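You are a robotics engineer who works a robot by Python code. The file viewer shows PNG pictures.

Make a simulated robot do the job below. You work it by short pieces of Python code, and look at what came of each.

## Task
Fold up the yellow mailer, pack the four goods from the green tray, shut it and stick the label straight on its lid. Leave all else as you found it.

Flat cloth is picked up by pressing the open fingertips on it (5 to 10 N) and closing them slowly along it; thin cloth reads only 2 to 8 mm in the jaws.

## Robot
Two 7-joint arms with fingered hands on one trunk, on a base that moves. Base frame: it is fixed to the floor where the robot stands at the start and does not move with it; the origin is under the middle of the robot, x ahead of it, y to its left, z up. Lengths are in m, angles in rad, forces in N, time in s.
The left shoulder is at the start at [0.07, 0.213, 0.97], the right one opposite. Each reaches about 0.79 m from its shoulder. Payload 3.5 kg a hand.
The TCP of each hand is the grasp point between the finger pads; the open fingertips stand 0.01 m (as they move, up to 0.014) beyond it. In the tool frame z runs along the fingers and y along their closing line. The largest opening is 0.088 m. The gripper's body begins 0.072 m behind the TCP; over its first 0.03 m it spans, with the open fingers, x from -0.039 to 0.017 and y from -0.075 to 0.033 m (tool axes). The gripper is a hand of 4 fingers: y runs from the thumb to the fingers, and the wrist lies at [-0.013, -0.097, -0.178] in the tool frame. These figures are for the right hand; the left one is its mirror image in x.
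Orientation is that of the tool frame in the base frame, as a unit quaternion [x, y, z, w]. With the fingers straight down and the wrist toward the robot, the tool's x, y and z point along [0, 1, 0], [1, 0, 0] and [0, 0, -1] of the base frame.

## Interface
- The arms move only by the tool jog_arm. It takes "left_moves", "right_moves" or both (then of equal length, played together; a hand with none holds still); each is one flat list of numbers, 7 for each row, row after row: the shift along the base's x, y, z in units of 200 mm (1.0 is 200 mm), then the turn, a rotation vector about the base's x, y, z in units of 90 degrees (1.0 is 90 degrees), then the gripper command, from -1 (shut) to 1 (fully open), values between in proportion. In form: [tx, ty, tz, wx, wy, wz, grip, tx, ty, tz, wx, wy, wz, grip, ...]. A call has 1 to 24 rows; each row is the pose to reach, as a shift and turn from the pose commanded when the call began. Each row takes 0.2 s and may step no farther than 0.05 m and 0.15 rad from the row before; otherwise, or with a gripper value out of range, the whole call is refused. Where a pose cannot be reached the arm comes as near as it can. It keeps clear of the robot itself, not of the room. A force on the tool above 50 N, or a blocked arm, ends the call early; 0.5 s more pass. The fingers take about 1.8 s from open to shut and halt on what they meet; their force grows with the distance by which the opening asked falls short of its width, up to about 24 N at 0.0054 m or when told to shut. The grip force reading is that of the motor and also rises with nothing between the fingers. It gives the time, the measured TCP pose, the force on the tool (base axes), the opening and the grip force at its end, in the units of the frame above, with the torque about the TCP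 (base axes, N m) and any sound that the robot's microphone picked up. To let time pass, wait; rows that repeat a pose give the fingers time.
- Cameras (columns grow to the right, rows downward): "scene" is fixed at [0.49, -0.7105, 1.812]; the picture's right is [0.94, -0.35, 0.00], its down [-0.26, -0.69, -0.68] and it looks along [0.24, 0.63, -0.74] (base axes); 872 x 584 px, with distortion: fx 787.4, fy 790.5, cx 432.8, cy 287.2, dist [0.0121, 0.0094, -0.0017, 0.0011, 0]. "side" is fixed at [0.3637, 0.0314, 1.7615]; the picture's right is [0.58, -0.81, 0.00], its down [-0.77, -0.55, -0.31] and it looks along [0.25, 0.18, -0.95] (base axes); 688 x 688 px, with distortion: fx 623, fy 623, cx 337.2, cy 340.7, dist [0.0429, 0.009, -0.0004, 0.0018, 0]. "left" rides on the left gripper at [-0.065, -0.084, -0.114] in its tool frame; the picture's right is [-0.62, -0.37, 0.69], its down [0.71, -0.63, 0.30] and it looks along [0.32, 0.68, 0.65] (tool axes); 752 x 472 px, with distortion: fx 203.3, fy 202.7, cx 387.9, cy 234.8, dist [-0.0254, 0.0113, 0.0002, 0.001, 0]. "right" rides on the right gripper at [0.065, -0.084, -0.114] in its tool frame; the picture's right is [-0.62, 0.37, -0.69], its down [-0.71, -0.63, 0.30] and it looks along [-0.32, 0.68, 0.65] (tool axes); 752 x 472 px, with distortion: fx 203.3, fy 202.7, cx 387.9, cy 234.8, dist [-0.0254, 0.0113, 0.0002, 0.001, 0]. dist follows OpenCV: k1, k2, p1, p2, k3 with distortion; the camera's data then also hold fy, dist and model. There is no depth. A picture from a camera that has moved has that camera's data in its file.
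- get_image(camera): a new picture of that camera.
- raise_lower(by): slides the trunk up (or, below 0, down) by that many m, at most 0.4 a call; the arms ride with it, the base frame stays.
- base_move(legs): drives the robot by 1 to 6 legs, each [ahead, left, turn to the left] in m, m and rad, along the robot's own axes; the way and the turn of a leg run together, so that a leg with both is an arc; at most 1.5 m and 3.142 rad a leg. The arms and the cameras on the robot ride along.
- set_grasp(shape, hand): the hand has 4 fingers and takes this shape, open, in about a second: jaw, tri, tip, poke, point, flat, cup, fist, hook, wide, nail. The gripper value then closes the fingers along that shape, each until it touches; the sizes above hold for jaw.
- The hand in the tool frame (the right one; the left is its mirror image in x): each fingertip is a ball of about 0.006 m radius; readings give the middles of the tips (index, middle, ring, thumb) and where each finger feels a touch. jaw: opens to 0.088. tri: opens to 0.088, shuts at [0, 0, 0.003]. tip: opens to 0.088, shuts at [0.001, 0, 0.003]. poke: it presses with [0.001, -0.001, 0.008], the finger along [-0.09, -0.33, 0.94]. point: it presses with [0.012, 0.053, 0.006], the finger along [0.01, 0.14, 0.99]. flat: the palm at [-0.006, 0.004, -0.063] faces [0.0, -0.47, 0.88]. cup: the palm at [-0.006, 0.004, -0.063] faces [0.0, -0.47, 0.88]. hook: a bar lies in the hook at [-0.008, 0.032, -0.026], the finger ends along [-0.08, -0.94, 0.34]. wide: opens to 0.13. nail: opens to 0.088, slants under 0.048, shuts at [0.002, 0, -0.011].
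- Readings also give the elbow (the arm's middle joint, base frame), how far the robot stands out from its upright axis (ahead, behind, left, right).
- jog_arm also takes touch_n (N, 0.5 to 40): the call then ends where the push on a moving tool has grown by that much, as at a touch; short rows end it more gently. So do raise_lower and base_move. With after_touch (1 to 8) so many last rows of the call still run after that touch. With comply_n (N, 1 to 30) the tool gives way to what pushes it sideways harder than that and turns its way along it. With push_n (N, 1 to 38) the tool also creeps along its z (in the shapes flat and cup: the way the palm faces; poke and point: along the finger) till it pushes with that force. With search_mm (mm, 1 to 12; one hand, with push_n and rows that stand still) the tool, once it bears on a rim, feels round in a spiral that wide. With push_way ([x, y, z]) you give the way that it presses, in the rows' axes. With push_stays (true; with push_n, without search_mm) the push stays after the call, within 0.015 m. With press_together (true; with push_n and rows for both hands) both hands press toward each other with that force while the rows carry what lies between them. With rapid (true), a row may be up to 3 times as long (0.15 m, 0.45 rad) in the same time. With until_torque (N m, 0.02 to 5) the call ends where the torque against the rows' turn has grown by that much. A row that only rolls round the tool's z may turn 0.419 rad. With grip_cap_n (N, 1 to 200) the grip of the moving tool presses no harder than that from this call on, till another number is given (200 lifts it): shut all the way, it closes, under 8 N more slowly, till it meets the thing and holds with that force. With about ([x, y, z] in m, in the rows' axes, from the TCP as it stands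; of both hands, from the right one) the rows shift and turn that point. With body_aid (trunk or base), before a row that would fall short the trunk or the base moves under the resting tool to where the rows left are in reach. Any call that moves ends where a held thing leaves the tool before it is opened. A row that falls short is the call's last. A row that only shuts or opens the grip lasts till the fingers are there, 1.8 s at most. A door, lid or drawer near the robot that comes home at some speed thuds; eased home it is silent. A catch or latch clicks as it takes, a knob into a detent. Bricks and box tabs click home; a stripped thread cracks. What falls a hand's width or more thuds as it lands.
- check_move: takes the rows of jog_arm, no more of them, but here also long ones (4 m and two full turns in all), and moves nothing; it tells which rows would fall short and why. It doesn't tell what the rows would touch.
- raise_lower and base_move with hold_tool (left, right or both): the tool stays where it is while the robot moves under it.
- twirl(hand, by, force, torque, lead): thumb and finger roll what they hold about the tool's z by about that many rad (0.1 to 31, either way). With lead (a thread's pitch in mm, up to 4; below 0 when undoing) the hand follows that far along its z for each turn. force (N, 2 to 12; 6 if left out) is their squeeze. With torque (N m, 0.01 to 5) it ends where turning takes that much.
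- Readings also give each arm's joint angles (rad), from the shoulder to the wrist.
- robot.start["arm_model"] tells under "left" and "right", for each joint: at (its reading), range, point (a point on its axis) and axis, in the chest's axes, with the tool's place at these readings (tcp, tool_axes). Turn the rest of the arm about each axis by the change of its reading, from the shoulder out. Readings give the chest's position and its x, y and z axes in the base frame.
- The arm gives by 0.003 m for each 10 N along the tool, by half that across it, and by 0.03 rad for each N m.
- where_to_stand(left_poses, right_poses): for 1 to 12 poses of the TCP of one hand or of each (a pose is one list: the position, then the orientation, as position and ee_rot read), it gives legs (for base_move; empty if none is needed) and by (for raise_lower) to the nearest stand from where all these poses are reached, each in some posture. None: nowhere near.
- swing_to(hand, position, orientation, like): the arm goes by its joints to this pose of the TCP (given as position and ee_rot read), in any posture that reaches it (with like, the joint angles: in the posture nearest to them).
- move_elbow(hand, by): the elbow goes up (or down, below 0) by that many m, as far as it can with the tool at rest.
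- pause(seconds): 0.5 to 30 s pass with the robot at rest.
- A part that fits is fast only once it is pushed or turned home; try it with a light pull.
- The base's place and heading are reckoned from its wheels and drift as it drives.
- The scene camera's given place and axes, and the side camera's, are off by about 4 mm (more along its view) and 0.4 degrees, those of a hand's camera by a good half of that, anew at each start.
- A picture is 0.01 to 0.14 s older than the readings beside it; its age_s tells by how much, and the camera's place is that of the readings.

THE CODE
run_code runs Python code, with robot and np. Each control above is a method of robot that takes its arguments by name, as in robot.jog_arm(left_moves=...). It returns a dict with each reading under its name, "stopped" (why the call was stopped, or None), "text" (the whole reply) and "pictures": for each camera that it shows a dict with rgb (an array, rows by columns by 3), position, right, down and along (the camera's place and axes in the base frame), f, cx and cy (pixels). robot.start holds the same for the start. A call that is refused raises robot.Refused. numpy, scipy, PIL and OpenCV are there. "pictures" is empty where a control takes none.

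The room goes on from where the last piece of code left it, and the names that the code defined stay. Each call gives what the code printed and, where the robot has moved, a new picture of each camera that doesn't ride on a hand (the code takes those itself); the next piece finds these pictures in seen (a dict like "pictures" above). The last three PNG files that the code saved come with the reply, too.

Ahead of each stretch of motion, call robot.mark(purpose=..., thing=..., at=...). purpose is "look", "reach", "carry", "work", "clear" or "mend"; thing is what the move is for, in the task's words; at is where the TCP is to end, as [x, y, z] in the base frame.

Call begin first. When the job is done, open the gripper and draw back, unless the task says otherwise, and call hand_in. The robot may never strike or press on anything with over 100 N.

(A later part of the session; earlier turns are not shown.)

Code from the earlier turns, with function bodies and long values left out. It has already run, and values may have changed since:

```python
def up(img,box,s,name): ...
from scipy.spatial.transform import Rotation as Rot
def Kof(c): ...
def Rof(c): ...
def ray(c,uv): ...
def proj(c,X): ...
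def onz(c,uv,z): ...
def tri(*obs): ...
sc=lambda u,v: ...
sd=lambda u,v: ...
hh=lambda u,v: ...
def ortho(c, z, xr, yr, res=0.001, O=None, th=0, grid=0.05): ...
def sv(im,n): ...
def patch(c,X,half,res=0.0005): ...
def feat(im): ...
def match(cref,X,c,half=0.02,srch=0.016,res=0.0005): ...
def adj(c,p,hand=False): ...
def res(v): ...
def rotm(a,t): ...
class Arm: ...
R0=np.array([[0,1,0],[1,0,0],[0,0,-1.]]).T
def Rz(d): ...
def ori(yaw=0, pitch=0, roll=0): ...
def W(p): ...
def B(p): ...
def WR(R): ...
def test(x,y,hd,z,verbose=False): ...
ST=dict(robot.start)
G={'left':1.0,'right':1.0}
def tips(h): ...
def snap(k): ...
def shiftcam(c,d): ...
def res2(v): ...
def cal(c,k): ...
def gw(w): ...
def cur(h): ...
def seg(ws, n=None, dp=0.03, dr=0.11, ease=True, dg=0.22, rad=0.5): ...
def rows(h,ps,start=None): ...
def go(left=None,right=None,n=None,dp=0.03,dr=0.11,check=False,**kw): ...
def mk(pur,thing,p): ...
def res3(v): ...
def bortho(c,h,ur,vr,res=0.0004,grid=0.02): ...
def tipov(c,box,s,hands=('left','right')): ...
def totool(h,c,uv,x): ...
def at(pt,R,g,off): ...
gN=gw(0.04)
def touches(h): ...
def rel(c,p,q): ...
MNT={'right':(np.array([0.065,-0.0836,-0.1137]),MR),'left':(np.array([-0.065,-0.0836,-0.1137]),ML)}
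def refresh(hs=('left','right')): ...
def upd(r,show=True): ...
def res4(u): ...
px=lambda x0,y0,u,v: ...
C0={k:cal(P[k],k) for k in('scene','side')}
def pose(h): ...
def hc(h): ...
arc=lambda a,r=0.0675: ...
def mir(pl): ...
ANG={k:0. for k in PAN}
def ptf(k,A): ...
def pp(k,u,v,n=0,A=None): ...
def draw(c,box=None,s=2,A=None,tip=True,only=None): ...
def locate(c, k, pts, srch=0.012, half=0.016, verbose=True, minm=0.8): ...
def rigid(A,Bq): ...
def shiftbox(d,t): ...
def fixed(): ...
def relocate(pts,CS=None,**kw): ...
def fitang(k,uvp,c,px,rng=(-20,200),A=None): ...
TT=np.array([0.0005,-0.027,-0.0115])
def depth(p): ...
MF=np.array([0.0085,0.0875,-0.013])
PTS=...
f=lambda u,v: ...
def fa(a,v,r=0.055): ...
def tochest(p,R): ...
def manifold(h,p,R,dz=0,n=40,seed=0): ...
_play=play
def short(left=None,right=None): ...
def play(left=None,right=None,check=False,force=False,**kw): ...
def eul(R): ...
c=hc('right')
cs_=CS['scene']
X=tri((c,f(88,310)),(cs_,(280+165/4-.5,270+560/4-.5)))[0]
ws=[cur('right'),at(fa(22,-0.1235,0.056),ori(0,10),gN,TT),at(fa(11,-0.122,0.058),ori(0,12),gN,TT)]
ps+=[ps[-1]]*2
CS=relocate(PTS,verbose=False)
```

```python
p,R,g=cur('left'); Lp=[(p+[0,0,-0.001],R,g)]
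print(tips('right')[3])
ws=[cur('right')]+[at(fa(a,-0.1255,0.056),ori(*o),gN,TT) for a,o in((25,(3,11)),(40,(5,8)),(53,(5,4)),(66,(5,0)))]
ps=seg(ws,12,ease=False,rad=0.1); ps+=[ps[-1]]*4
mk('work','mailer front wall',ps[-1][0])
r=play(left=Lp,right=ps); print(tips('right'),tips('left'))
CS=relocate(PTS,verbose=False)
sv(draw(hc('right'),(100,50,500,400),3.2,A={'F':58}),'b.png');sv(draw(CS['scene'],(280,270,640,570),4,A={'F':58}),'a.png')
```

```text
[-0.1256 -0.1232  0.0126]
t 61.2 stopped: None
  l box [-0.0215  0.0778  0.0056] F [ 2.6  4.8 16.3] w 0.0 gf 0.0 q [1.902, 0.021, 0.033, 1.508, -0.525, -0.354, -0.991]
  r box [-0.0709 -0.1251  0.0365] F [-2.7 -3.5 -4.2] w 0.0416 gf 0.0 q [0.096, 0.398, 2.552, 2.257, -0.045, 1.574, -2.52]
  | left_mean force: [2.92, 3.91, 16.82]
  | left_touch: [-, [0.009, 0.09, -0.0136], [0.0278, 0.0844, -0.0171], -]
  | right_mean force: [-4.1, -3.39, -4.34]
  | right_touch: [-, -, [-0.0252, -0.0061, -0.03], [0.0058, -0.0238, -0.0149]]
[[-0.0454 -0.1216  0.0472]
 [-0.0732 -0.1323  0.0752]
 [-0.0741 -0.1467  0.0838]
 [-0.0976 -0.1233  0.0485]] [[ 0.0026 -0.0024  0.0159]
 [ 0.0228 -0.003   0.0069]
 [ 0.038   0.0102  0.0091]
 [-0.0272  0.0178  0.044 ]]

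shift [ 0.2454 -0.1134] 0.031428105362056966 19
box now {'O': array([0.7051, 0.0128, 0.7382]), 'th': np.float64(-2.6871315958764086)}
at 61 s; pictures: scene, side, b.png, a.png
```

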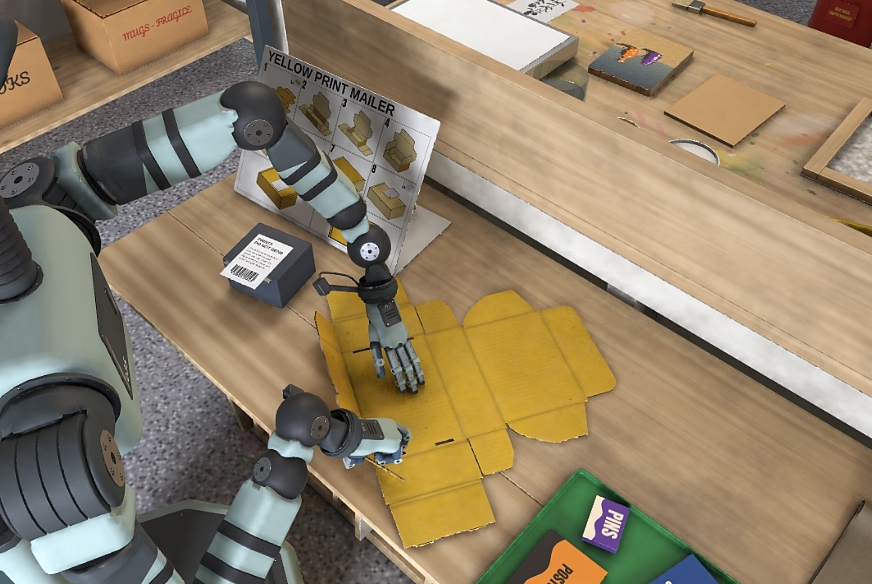

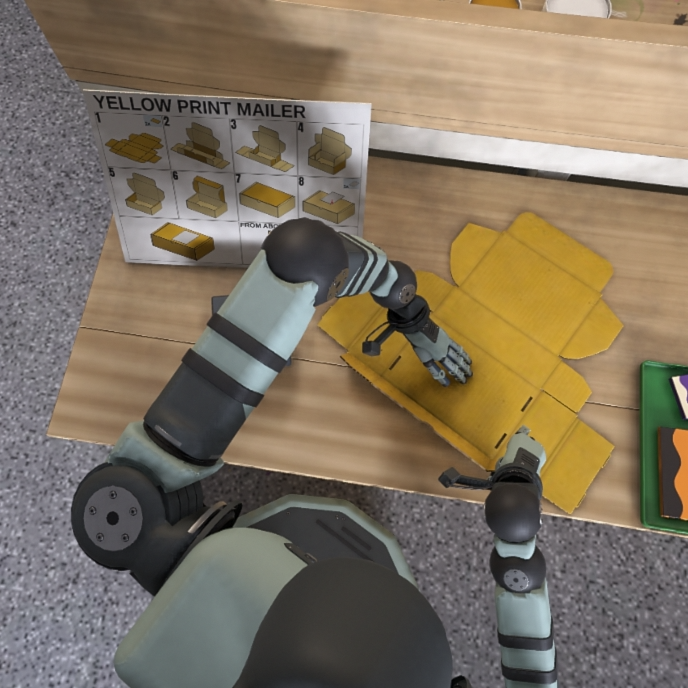

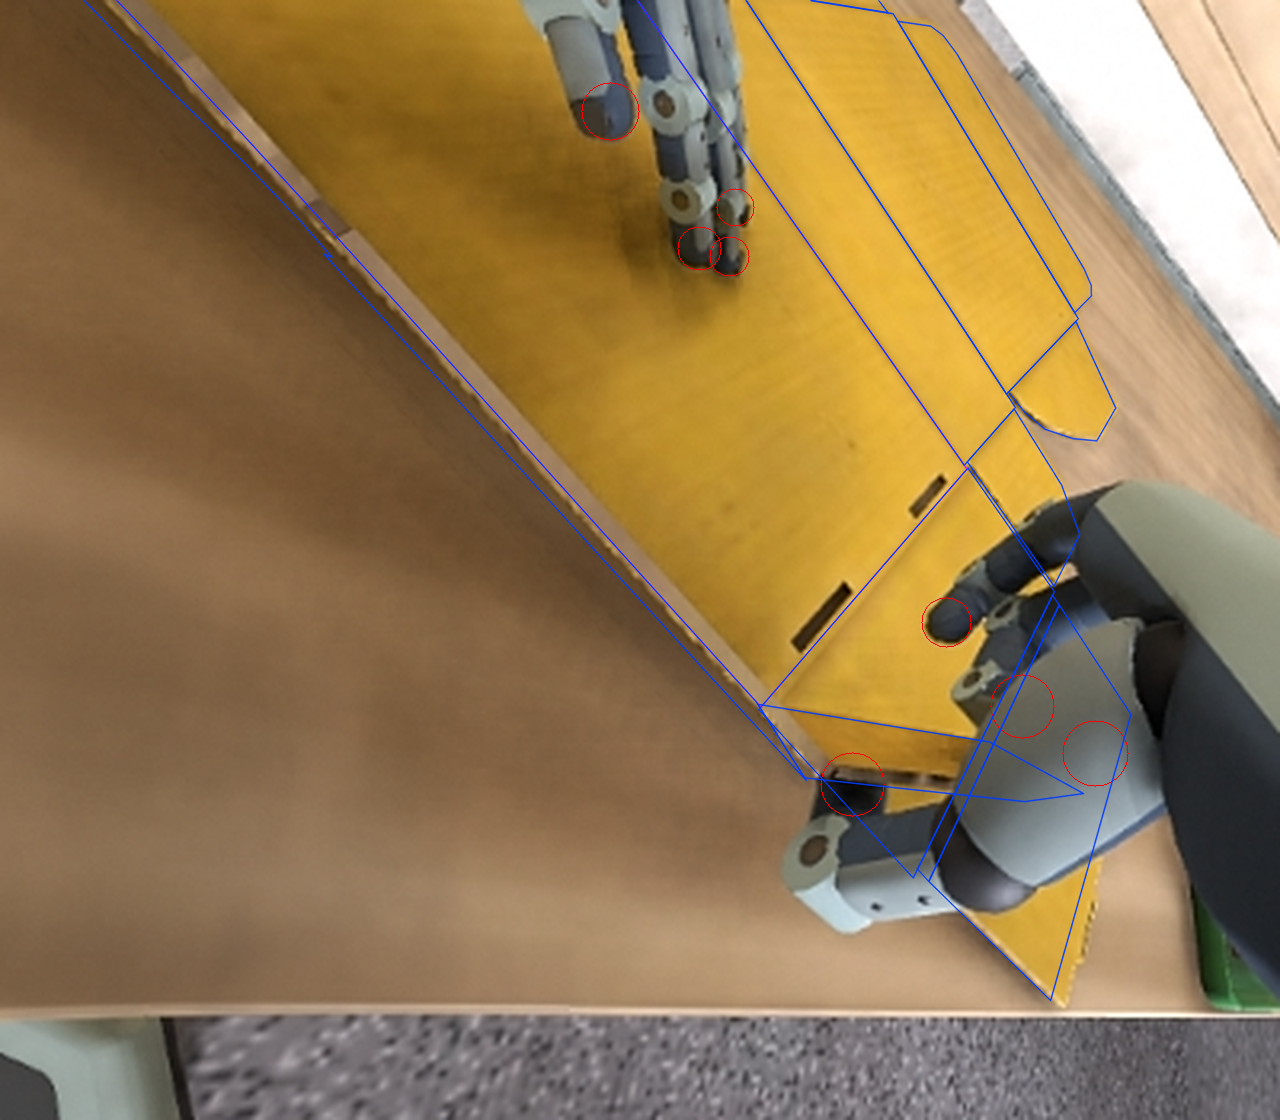

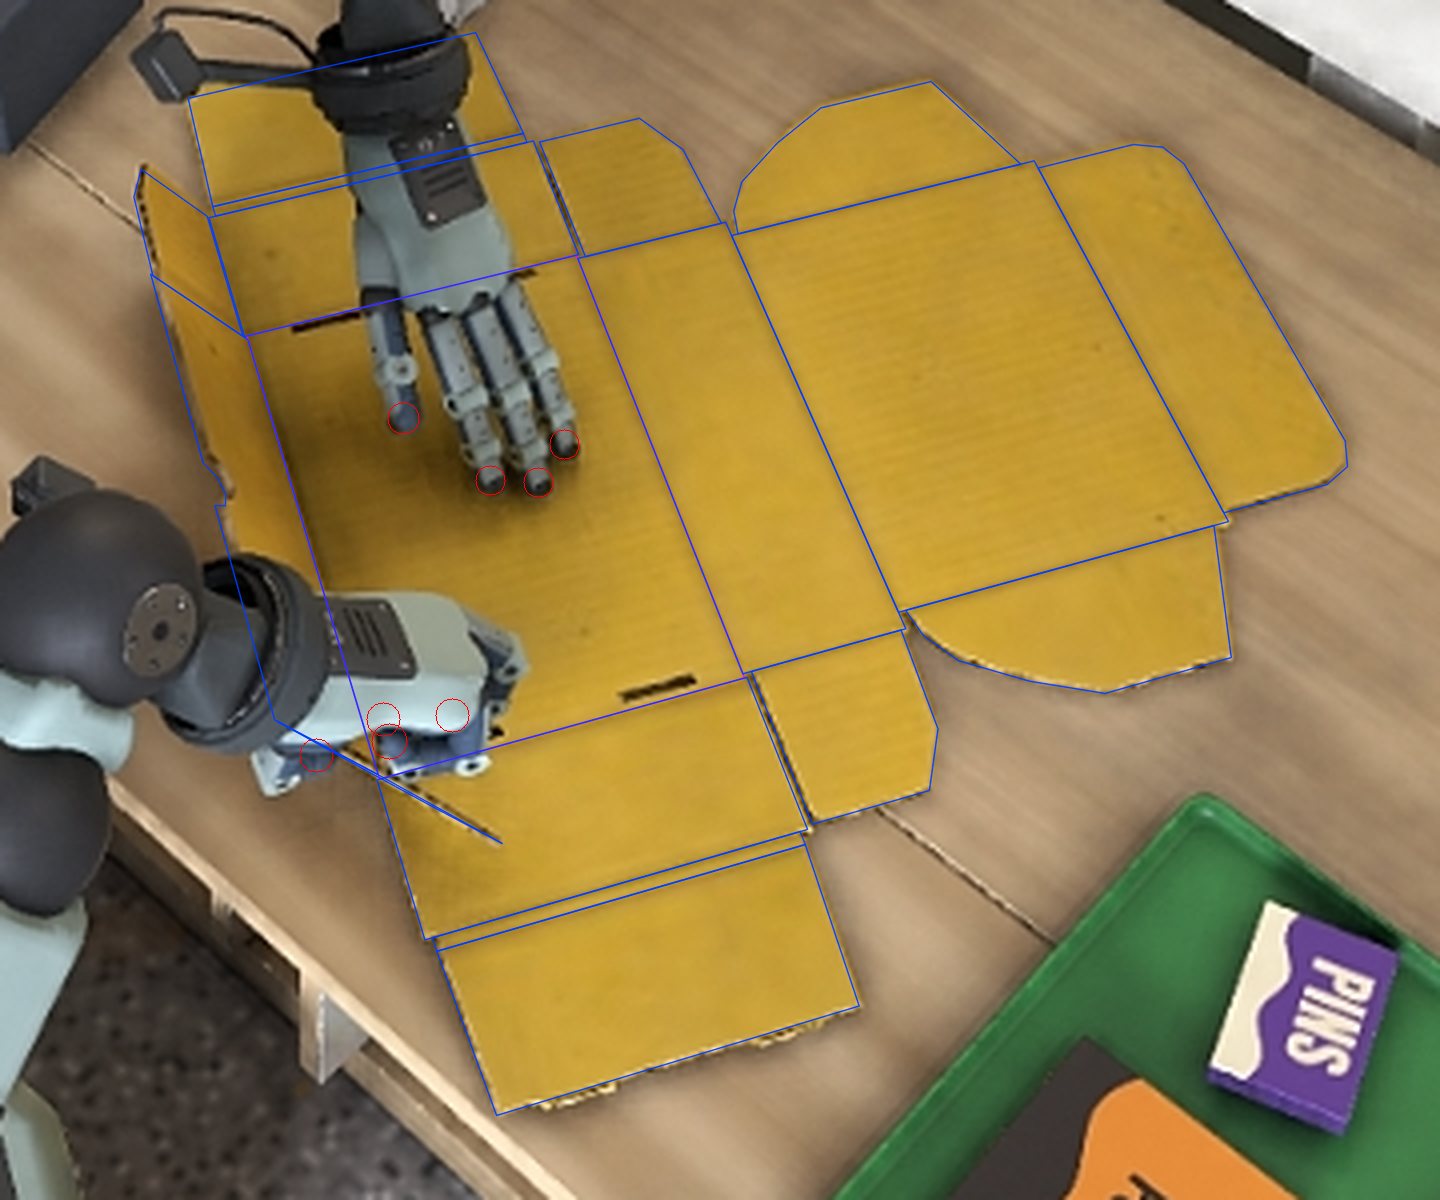

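```python
ws=[cur('right')]+[at(fa(a,v,r_),ori(*o),gN,TT) for a,v,r_,o in((45,-0.1255,0.057,(10,3)),(24,-0.124,0.059,(15,6)),(19,-0.105,0.059,(22,8)),(19,-0.06,0.058,(25,8)))]
ps=seg(ws,10,rad=0.2); ps+=[ps[-1]]*2
mk('work','mailer front wall',ps[-1][0])
r=play(right=ps); print(tips('right'))
CS=relocate(PTS,verbose=False)
sv(draw(hc('right'),(100,50,500,400),3.2,A={'F':35,'eFR':15}),'b.png');sv(draw(CS['scene'],(280,270,640,570),4,A={'F':35,'eFR':15}),'a.png')
```

```text
t 64.0 stopped: None
  l box [-0.0226  0.0776  0.0051] F [ 2.9  2.4 15.7] w 0.0 gf 0.1 q [1.901, 0.017, 0.035, 1.508, -0.524, -0.356, -0.991]
  r box [-0.101  -0.0452  0.0158] F [-0.7  0.1 -0.4] w 0.0416 gf 0.0 q [0.3, 0.565, 2.066, 2.227, -0.147, 1.285, -2.428]
  | left_mean force: [2.24, 2.83, 16.03]
  | left_touch: [-, [0.0093, 0.0901, -0.0142], [0.0277, 0.0835, -0.016], -]
  | right_mean force: [-1.14, -0.38, -0.31]
  | right_touch: [-, -, -, [-0.005, -0.0361, -0.0254]]
[[-0.0797 -0.0342  0.03  ]
 [-0.1056 -0.0551  0.0537]
 [-0.104  -0.0686  0.0614]
 [-0.1278 -0.0558  0.0247]]

shift [-0.3099  0.1394] -0.14534443755183812 19
box now {'O': array([0.7048, 0.013 , 0.7382]), 'th': np.float64(-2.8324760334282466)}
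at 64 s; pictures: scene, side, b.png, a.png
```

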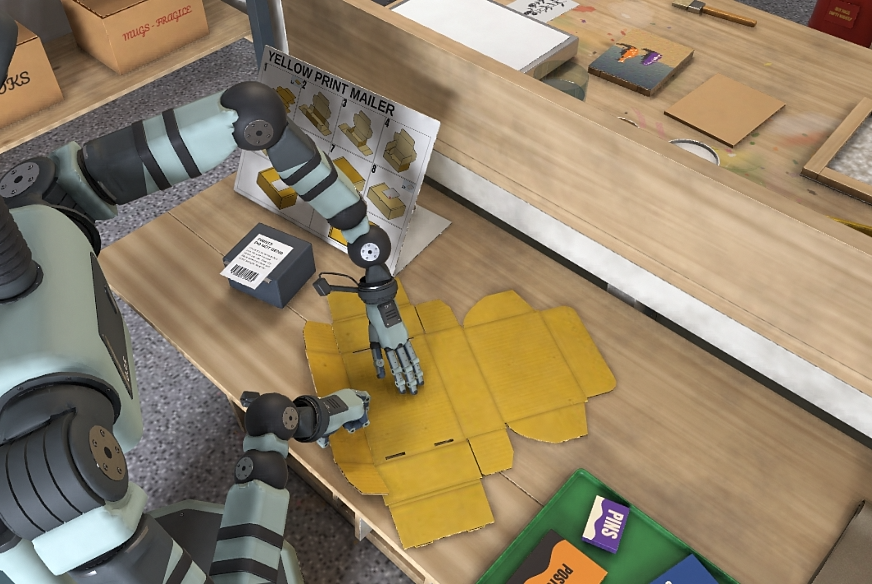

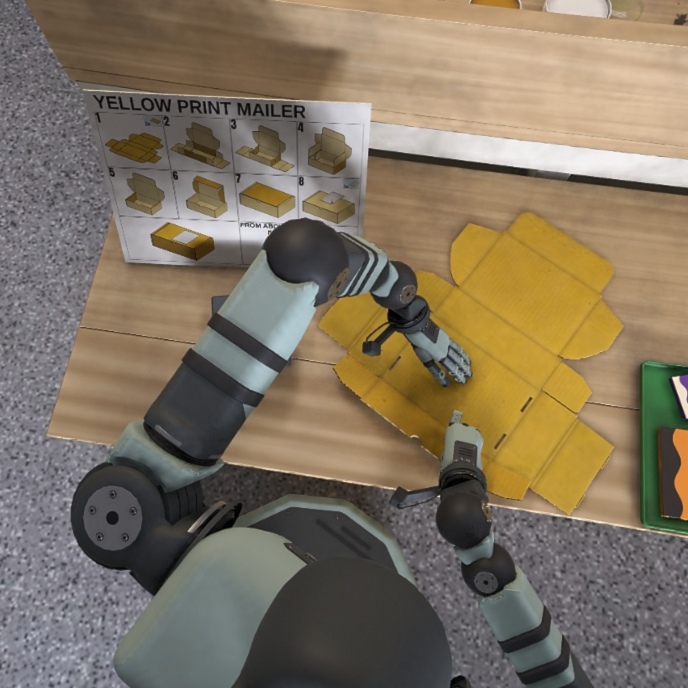

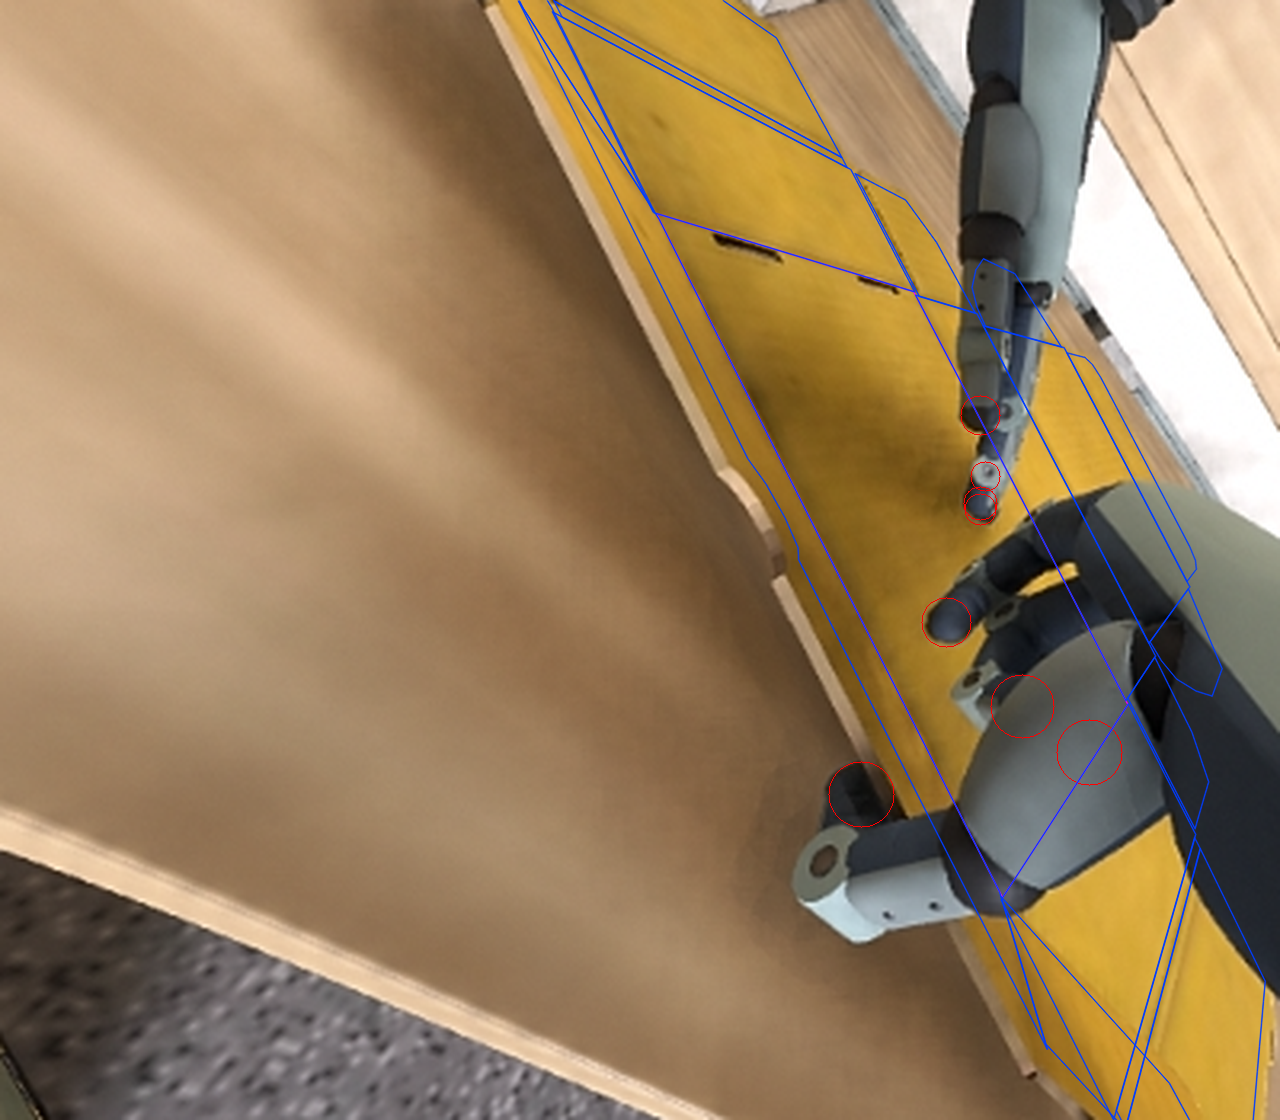

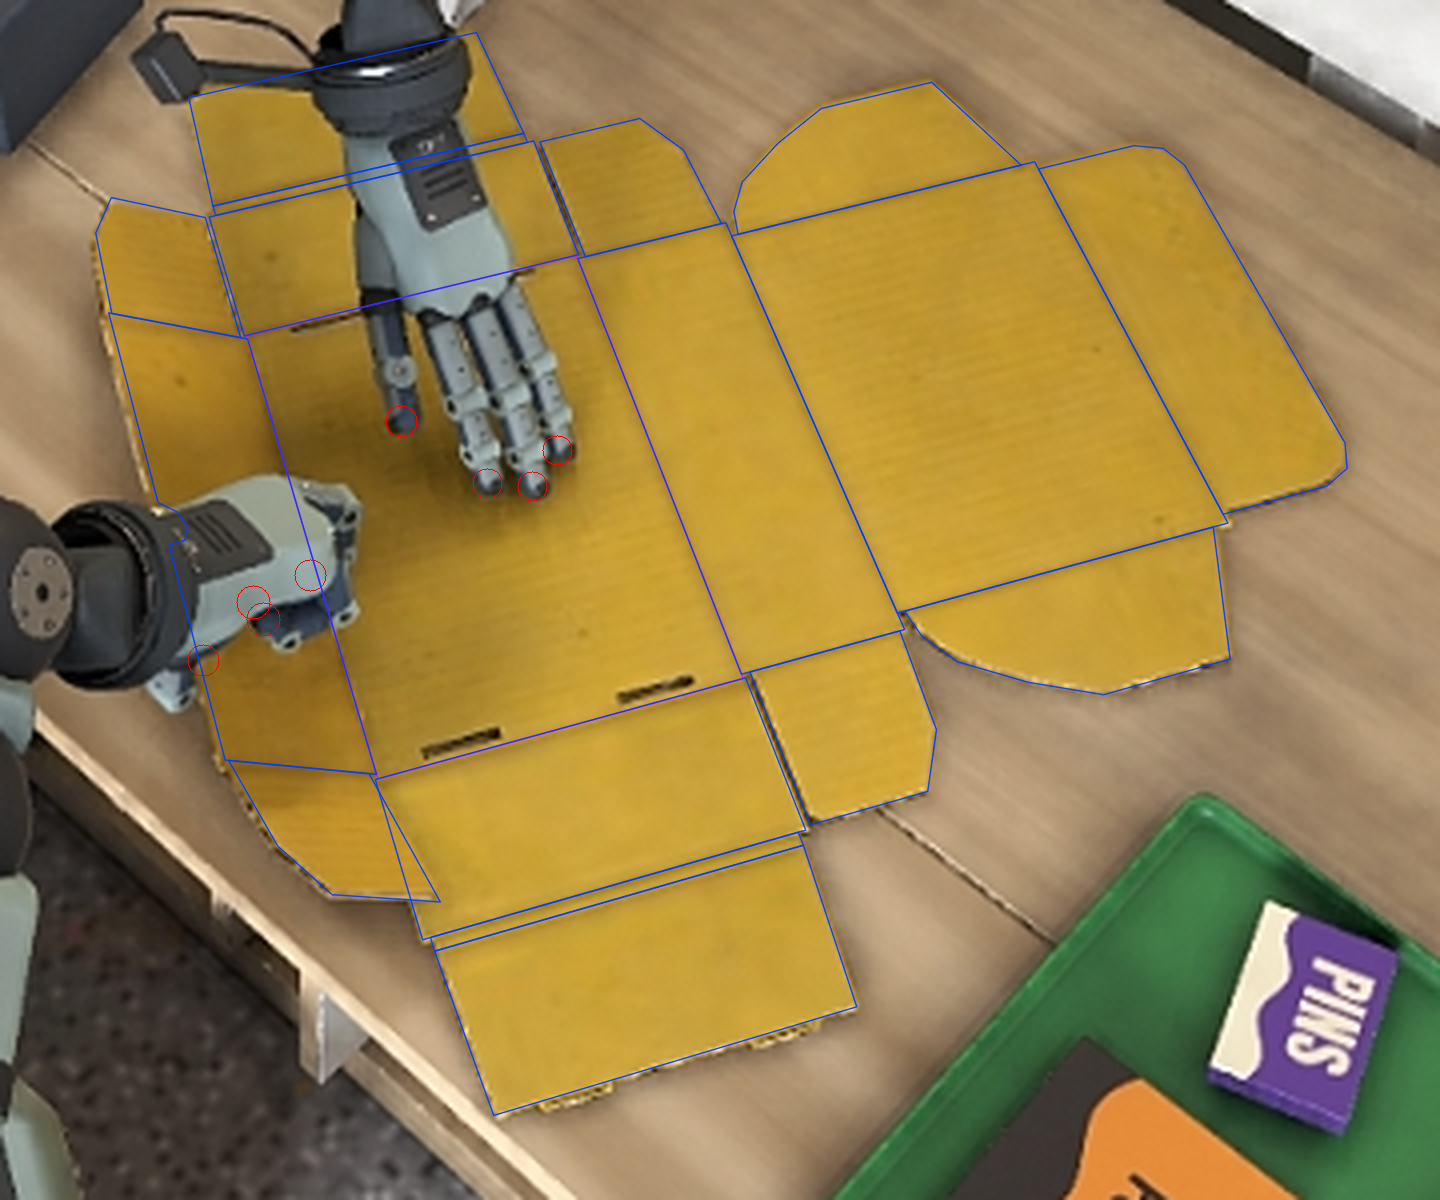

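```python
ANG['F']=30; ANG['eFR']=11
def fr(y,z):
    z=np.array(z,float); z/=np.linalg.norm(z); y=np.array(y,float); y=y-z*(y@z); y/=np.linalg.norm(y); return np.array([np.cross(y,z),y,z]).T
print('tray corner',[ (B(x[0]),x[1]) for x in [tri((C0['scene'],(580,469)),(C0['side'],(643,361.5)))]])
print('pins top',[ (B(x[0]),x[1]) for x in [tri((C0['scene'],sc(1013,720)),(C0['side'],sd(1337,675)))]])
print('postcards top',[ (B(x[0]),x[1]) for x in [tri((C0['scene'],sc(868,829)),(C0['side'],sd(1297,853)))]])
IJ=np.array([0.005,0.049,0.002])  # right index, jaw open
def fork(a,yaw=0,dn=12):
    # y: a degrees from straight down toward ahead; z to the left, dn below level
    z=np.array([0,np.cos(np.radians(dn)),-np.sin(np.radians(dn))]); y=np.array([np.sin(np.radians(a)),0,-np.cos(np.radians(a))])
    return Rz(-yaw)@fr(y,z)
for nm,w in [('pre',at((0.20,-0.182,0.04),fork(25,20),1,IJ)),('in',at((0.22,-0.13,0.04),fork(25,20),1,IJ)),('90',at((0.075,-0.13,0.15),fork(60,10),1,IJ)),('end',at((-0.02,-0.13,0.12),fork(85,5),1,IJ))]:
    m=manifold('right',w[0],w[1],n=30); print(nm,w[0],len(m)); print(m[::max(1,len(m)//5)].round(2))
```

```text
tray corner [(array([ 0.2205, -0.2181,  0.0092]), [0.0001, 0.0001])]
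pins top [(array([ 0.2234, -0.266 ,  0.0136]), [0.0006, 0.0006])]
postcards top [(array([ 0.14  , -0.2938,  0.0109]), [0.0002, 0.0002])]
pre [ 0.1783 -0.1669  0.0816] 22
[[ 0.85 -0.34 -2.3   1.22 -0.18  1.51 -2.18  0.3  -0.13 -0.17]
 [ 1.42 -0.24 -1.41  0.91 -1.24  0.79  2.64  0.36 -0.17 -0.05]
 [ 0.79  0.03 -2.57  0.94  1.18  1.15 -0.72  0.29 -0.24 -0.19]
 [ 0.94  0.55  2.47  1.02  1.03  0.19  0.1   0.29 -0.35 -0.14]
 [ 1.17  0.69  1.86  1.12  0.74 -0.09  0.44  0.3  -0.38 -0.09]
 [ 1.45  0.7   1.26  1.2   0.39 -0.24  0.78  0.31 -0.38 -0.04]]
in [ 0.1983 -0.1149  0.0816] 23
[[ 0.86 -0.36 -2.37  1.1  -0.04  1.38 -1.96  0.3  -0.13 -0.17]
 [ 0.81 -0.21 -2.47  1.02  0.63  1.3  -1.27  0.29 -0.17 -0.19]
 [ 0.8  -0.12 -2.57  0.95  0.83  1.21 -1.02  0.3  -0.19 -0.19]
 [ 1.03  0.43  2.35  0.89  0.96  0.19  0.12  0.32 -0.32 -0.12]
 [ 1.22  0.53  1.8   0.99  0.72 -0.07  0.47  0.32 -0.34 -0.09]
 [ 1.43  0.54  1.3   1.06  0.42 -0.22  0.81  0.33 -0.34 -0.04]]
90 [ 0.0309 -0.12    0.1697] 14
[[ 2.03 -0.09 -0.5   1.99 -1.4   0.59  0.78  0.34 -0.2   0.11]
 [ 2.07 -0.   -0.4   2.01 -1.29  0.55  0.74  0.34 -0.22  0.12]
 [ 0.51  0.94  2.57  2.06  0.67  0.35 -0.05  0.18 -0.44 -0.15]
 [ 1.94  0.94  0.6   2.08 -0.23  0.29  0.32  0.25 -0.44  0.05]
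 [ 0.86  1.1   2.05  2.08  0.4   0.31  0.06  0.19 -0.46 -0.09]
 [ 0.95  1.12  1.93  2.08  0.35  0.3   0.08  0.2  -0.47 -0.08]
 [ 1.03  1.13  1.83  2.08  0.31  0.3   0.09  0.2  -0.47 -0.07]]
end [-0.0692 -0.1278  0.1196] 16
[[ 1.68  0.57 -0.05  2.13 -1.47  0.3  -0.48  0.32 -0.37 -0.  ]
 [ 1.5   1.07  0.53  2.18 -0.84  0.15 -0.61  0.22 -0.46 -0.04]
 [ 1.33  1.17  0.78  2.18 -0.69  0.12 -0.64  0.19 -0.48 -0.05]
 [ 1.14  1.22  1.04  2.19 -0.58  0.11 -0.67  0.17 -0.48 -0.06]
 [ 0.81  1.26  1.44  2.19 -0.44  0.09 -0.7   0.15 -0.48 -0.08]
 [ 2.95  2.18 -0.34  2.2   0.19  0.08 -0.87  0.06 -0.45 -0.18]]
at 64 s; pictures: none, as the robot has not moved
```

```python
pl,Rl,_=cur('left'); RLf=ori(-76,-10)@rotm([0,1,0],np.radians(-12)); padnow=pl+Rl@MF
Lw=[at(padnow+[0,0,0.035],Rl,1,MF),at((-0.04,0.03,0.06),RLf,1,MF),at((-0.11,0.035,0.047),RLf,1,MF)]
pre=at((0.20,-0.188,0.04),fork(25,20),gN,IJ)
R1=cur('right')[1]
Rw=[at((-0.158,-0.068,0.024),R1,gN,TT),at((-0.158,-0.11,0.085),ori(35,10),gN,TT),((-0.02,-0.2,0.12),fork(75,10,35),gN),((0.12,-0.2,0.11),fork(40,20,15),gN),pre]
pl_=seg([cur('left')]+Lw,14); pl_=[cur('left')]*3+pl_; pr_=seg([cur('right')]+Rw,24,dr=0.1,rad=0.8)
print(max(Rot.from_matrix(b[1]@a[1].T).magnitude() for a,b in zip(pr_,pr_[1:])),max(np.linalg.norm(b[0]-a[0]) for a,b in zip(pr_,pr_[1:])))
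play(left=pl_,right=pr_,check=True)
```

```text
0.14788992201573375 0.026448147905006276
in reach
at 64 s; pictures: scene, side
```

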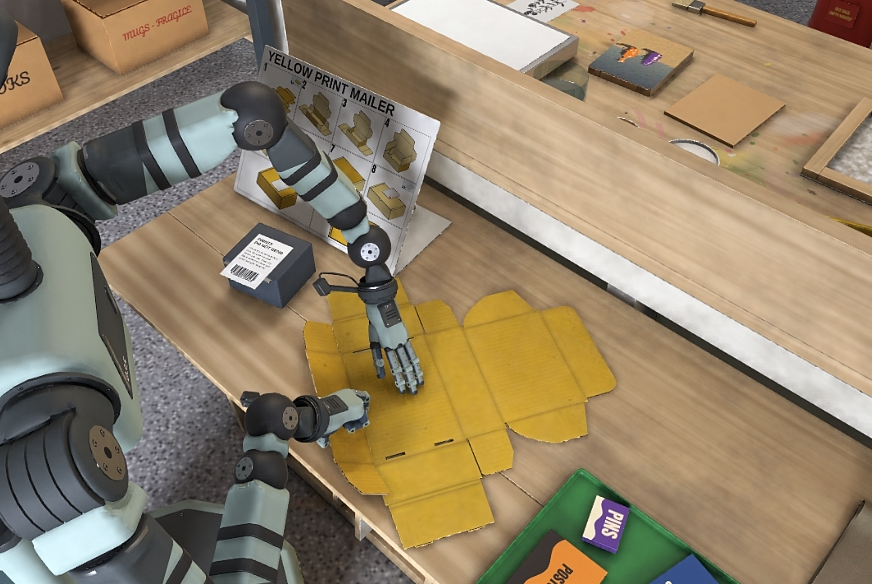

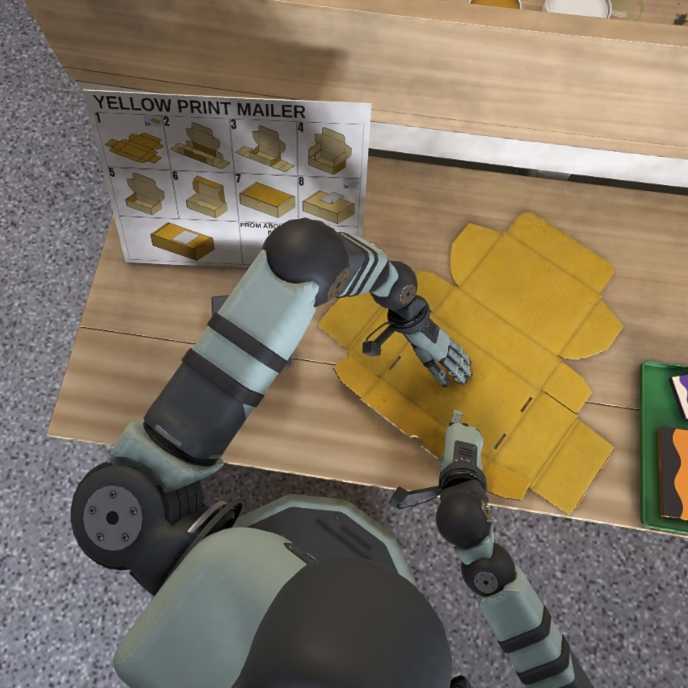

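```python
mk('reach','mailer lid',pre[0])
play(left=pl_,right=pr_)
r=upd(robot.set_grasp(shape='jaw',hand='right'),False); G['right']=1.0
print(tips('left'))
mk('work','mailer front wall',(-0.15,0.12,0.012))
ws=[cur('left'),at((-0.11,0.035,0.03),RLf,1,MF),at((-0.117,0.035,0.019),RLf,1,MF),at((-0.12,0.035,0.009),RLf,1,MF)]
ps=seg(ws,8,dp=0.005); ps+=[ps[-1]]*2
play(left=ps); print(tips('left'),tips('right'))
CS=fixed()
sv(draw(hc('right'),None,2),'b.png');sv(draw(CS['scene'],(280,230,660,570),3.5),'a.png')
```

```text
t 70.9 stopped: None
  l box [-0.1472  0.1201  0.0447] F [ 0.  -0.5  0.5] w 0.0 gf 0.0 q [2.171, -0.01, -0.11, 2.075, -0.553, -0.209, -1.265]
  r box [ 0.1778 -0.1726  0.0809] F [0.3 0.  0.7] w 0.0404 gf 0.0 q [1.159, 0.712, 1.874, 1.148, 0.745, -0.087, 0.436]
[[-0.1331  0.037   0.0487]
 [-0.1159  0.0394  0.0354]
 [-0.0972  0.0469  0.0392]
 [-0.1588  0.0588  0.0795]]
t 74.7 stopped: None
  l box [-0.1518  0.1171  0.0119] F [0.3 0.1 1.9] w 0.0 gf 0.1 q [2.056, 0.035, -0.112, 2.053, -0.583, -0.112, -1.346]
  r box [ 0.1777 -0.1729  0.0807] F [-0.2 -0.2  1. ] w 0.0877 gf 0.1 q [1.157, 0.712, 1.874, 1.15, 0.744, -0.084, 0.436]
  | left_mean force: [0.77, 0.32, 1.65]
  | left_touch: [-, [0.0093, 0.0909, -0.0158], [0.0286, 0.0832, -0.0153], -]
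  | right_mean force: [0.06, 0.1, 0.12]
[[-0.137   0.0344  0.0205]
 [-0.1163  0.0306  0.015 ]
 [-0.1009  0.0443  0.0116]
 [-0.1639  0.0574  0.0493]] [[ 0.2    -0.1865  0.0393]
 [ 0.1886 -0.183   0.0323]
 [ 0.176  -0.1835  0.0261]
 [ 0.1607 -0.156   0.1247]]
at 75 s; pictures: scene, side, b.png, a.png
```

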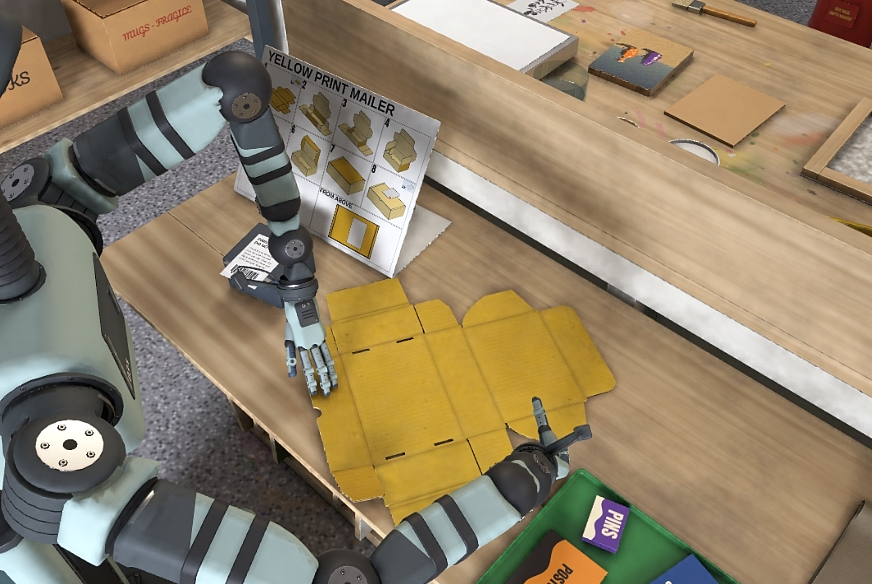

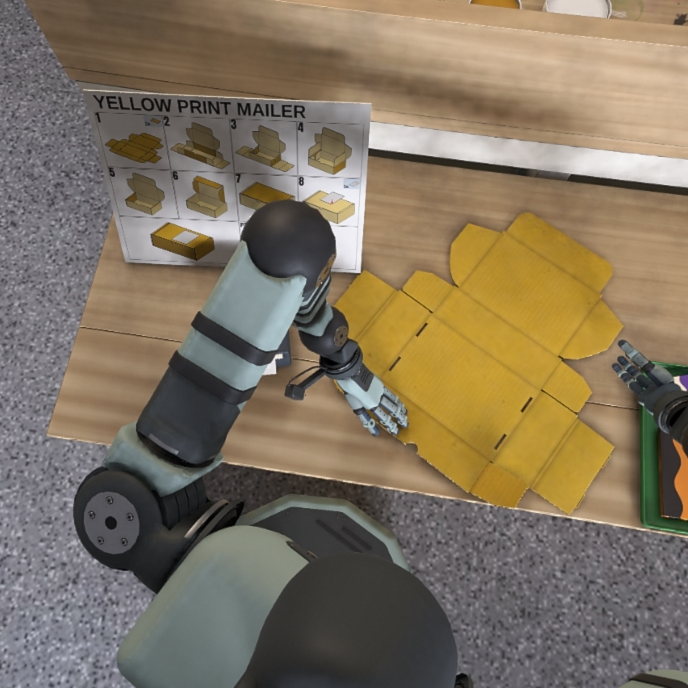

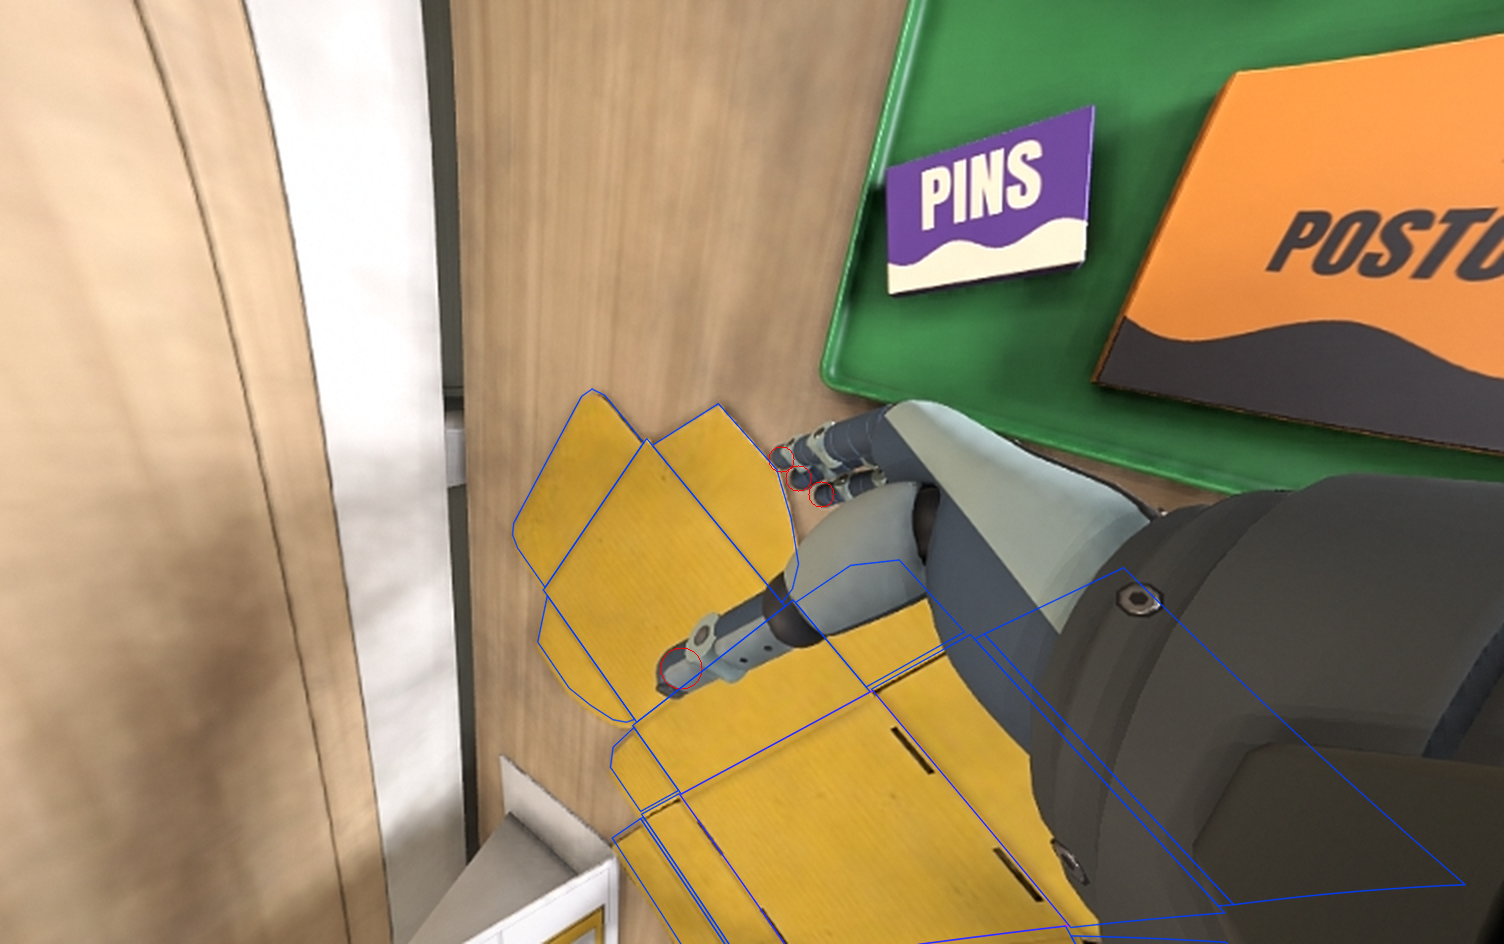

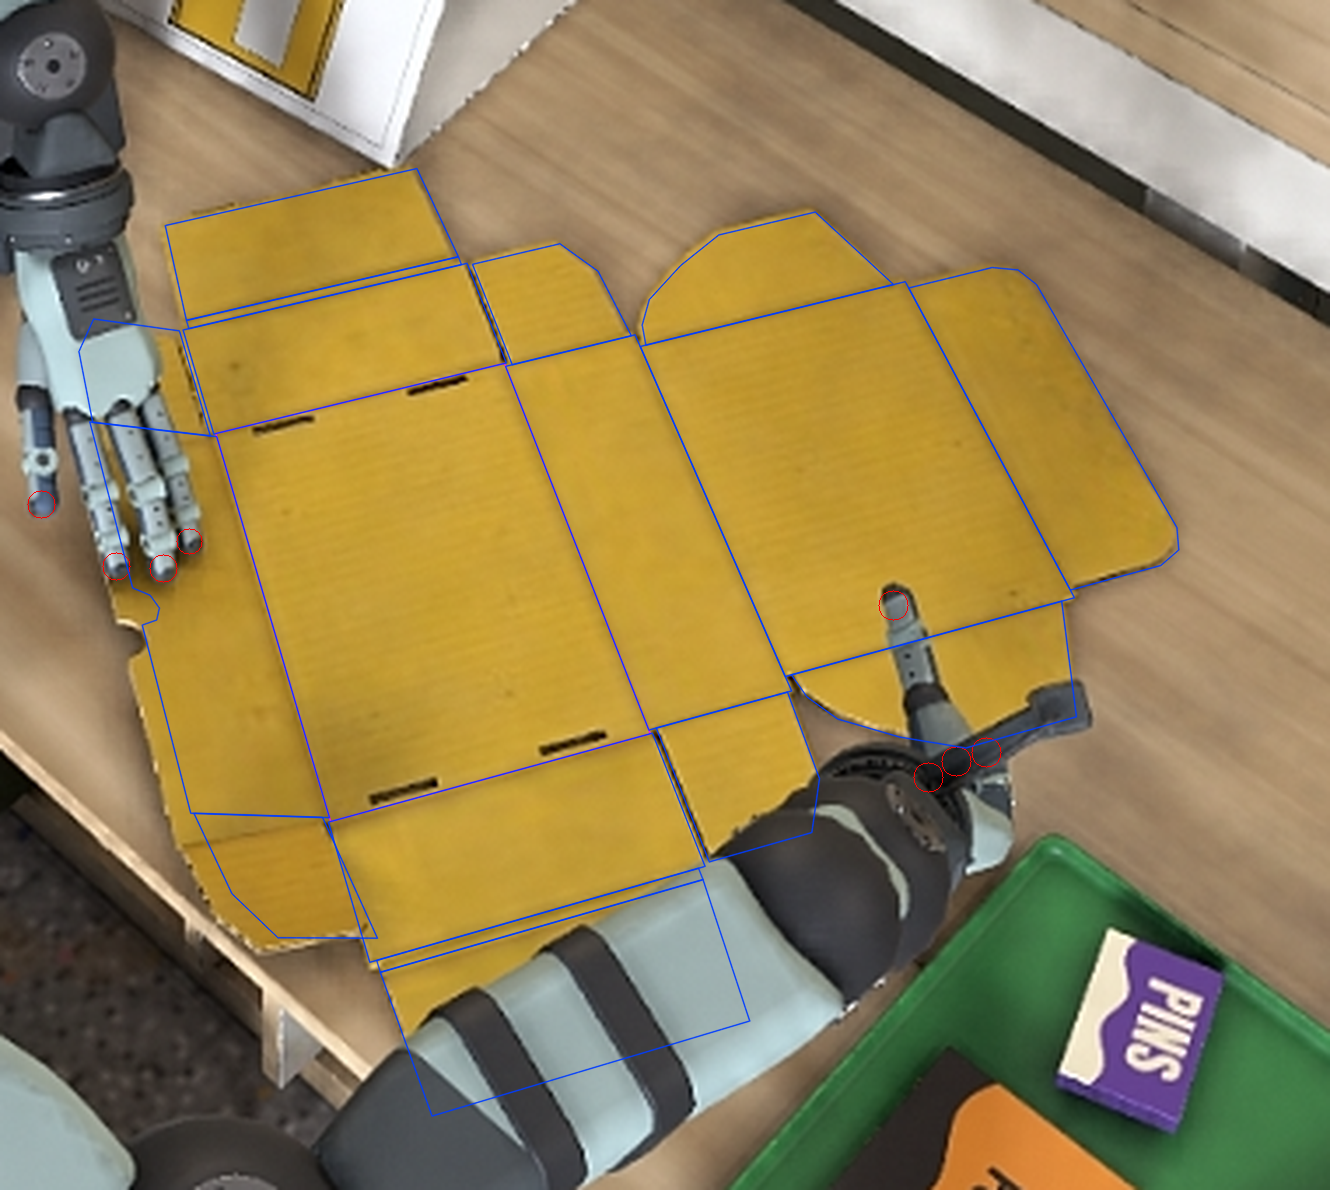

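```python
RF=np.array([0.028,0.0815,-0.0203])   # left ring tip, flat
RL2=ori(-55,12)@rotm([0,1,0],np.radians(-16))
pl,Rl,_=cur('left'); padnow=pl+Rl@RF
Lw=[at(padnow+[-0.01,-0.005,0.04],Rl,1,RF),at((-0.15,-0.03,0.045),ori(-62,6)@rotm([0,1,0],np.radians(-15)),1,RF),at((-0.15,-0.06,0.013),RL2,1,RF)]
ps=seg([cur('left')]+Lw,12); print(short(left=ps+seg([ps[-1],at((-0.122,-0.088,0.01),RL2,1,RF),at((-0.104,-0.088,0.085),RL2,1,RF)],8)))
print(manifold('left',*Lw[-1][:2],n=30).round(2)[::3])
for t in ST['left_fingertips']: print(Lw[-1][0]+RL2@np.array(t))
print('cam',W(Lw[-1][0]+RL2@MNT['left'][0]))
```

```text
None
[[ 1.58 -0.34 -0.3   2.17 -1.47  0.65 -1.48  0.35  0.12 -0.02]
 [ 1.62 -0.07 -0.06  2.2  -1.15  0.56 -1.54  0.36  0.19 -0.01]
 [ 1.35  0.68  0.7   2.24 -0.28  0.44 -1.8   0.3   0.38 -0.07]
 [ 1.23  0.77  0.88  2.24 -0.14  0.43 -1.84  0.28  0.4  -0.09]
 [ 0.44  0.88  1.9   2.23  0.45  0.45 -2.02  0.17  0.42 -0.19]]
[-0.1814 -0.0786  0.024 ]
[-0.16   -0.0763  0.0208]
[-0.1496 -0.0601  0.0129]
[-0.2185 -0.0585  0.0414]
cam [0.3994 0.0836 0.8298]
at 75 s; pictures: scene, side
```

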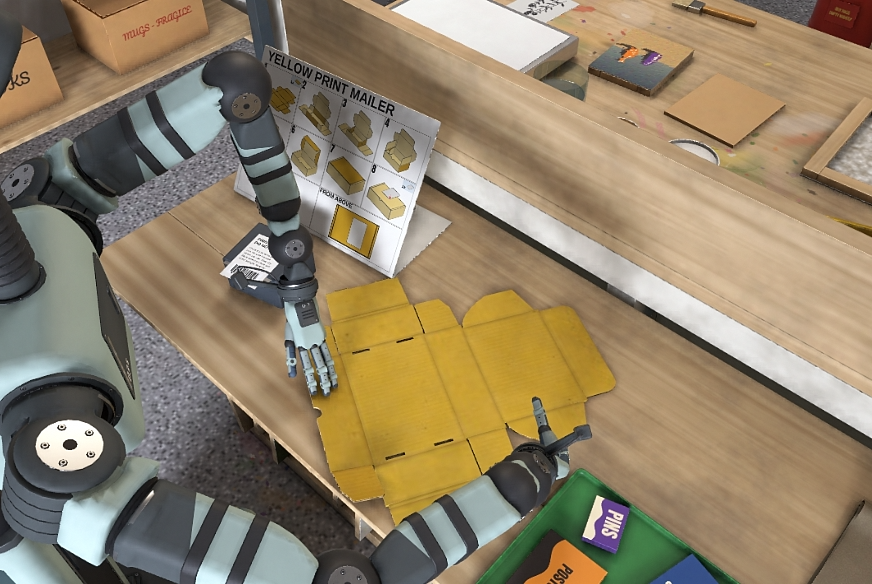

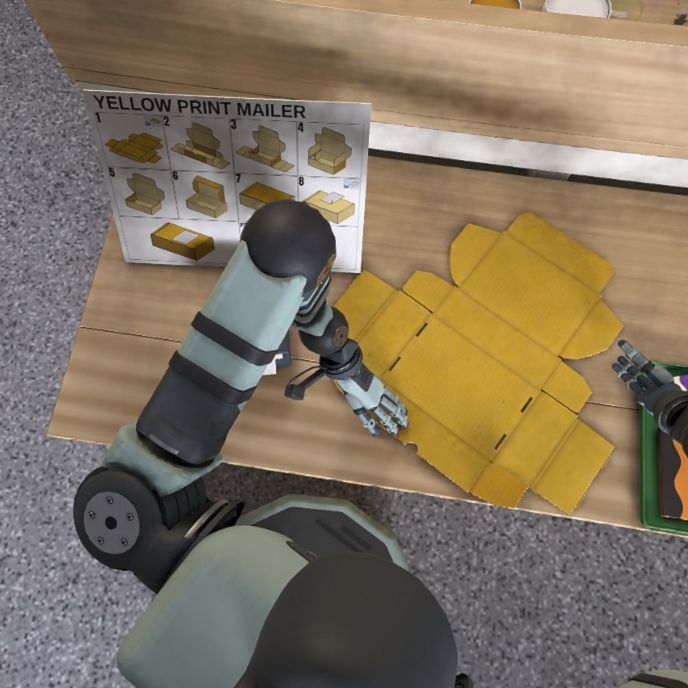

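```python
mk('reach','mailer front wall',Lw[-1][0])
r=upd(robot.move_elbow(hand='left',by=-0.1)); print(r['left_elbow'])
Lw[-1]=at((-0.15,-0.06,0.016),RL2,1,RF)
go(left=Lw,n=12); print(tips('left'))
CS=relocate(PTS,verbose=False)
sv(draw(hc('left'),(250,50,650,400),3.3,A={'F':22}),'b.png');sv(draw(CS['scene'],(250,260,640,570),3.5,A={'F':22}),'a.png')
```

```text
t 76.5 stopped: None
  l box [-0.1516  0.1179  0.0122] F [0.3 0.  2.7] w 0.0 gf 0.0 q [1.707, 0.826, 0.911, 2.054, 0.593, -0.113, -1.723]
  r box [ 0.1776 -0.1726  0.0808] F [-0.8  0.7 -0.9] w 0.0877 gf 0.0 q [1.159, 0.714, 1.874, 1.15, 0.745, -0.084, 0.436]
  | left_touch: [-, [0.0094, 0.0896, -0.0124], -, -]
[0.5001, 0.4119, 1.1202]
t 79.8 stopped: None
  l box [-0.2216 -0.0161 -0.0124] F [ 0.  -0.2  0.2] w 0.0 gf 0.0 q [1.175, 0.81, 0.969, 2.258, -0.068, 0.443, -1.848]
  r box [ 0.1777 -0.1727  0.0807] F [ 1.   0.  -0.2] w 0.0877 gf 0.1 q [1.159, 0.712, 1.874, 1.148, 0.745, -0.086, 0.436]
[[-0.182  -0.0794  0.0269]
 [-0.1626 -0.0782  0.0187]
 [-0.1506 -0.0622  0.0151]
 [-0.219  -0.0594  0.0445]]

shift [-1.5571  0.312 ] 0.08683720341240136 18
box now {'O': array([0.7033, 0.0133, 0.7382]), 'th': np.float64(-2.7456388300158454)}
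at 80 s; pictures: scene, side, b.png, a.png
```

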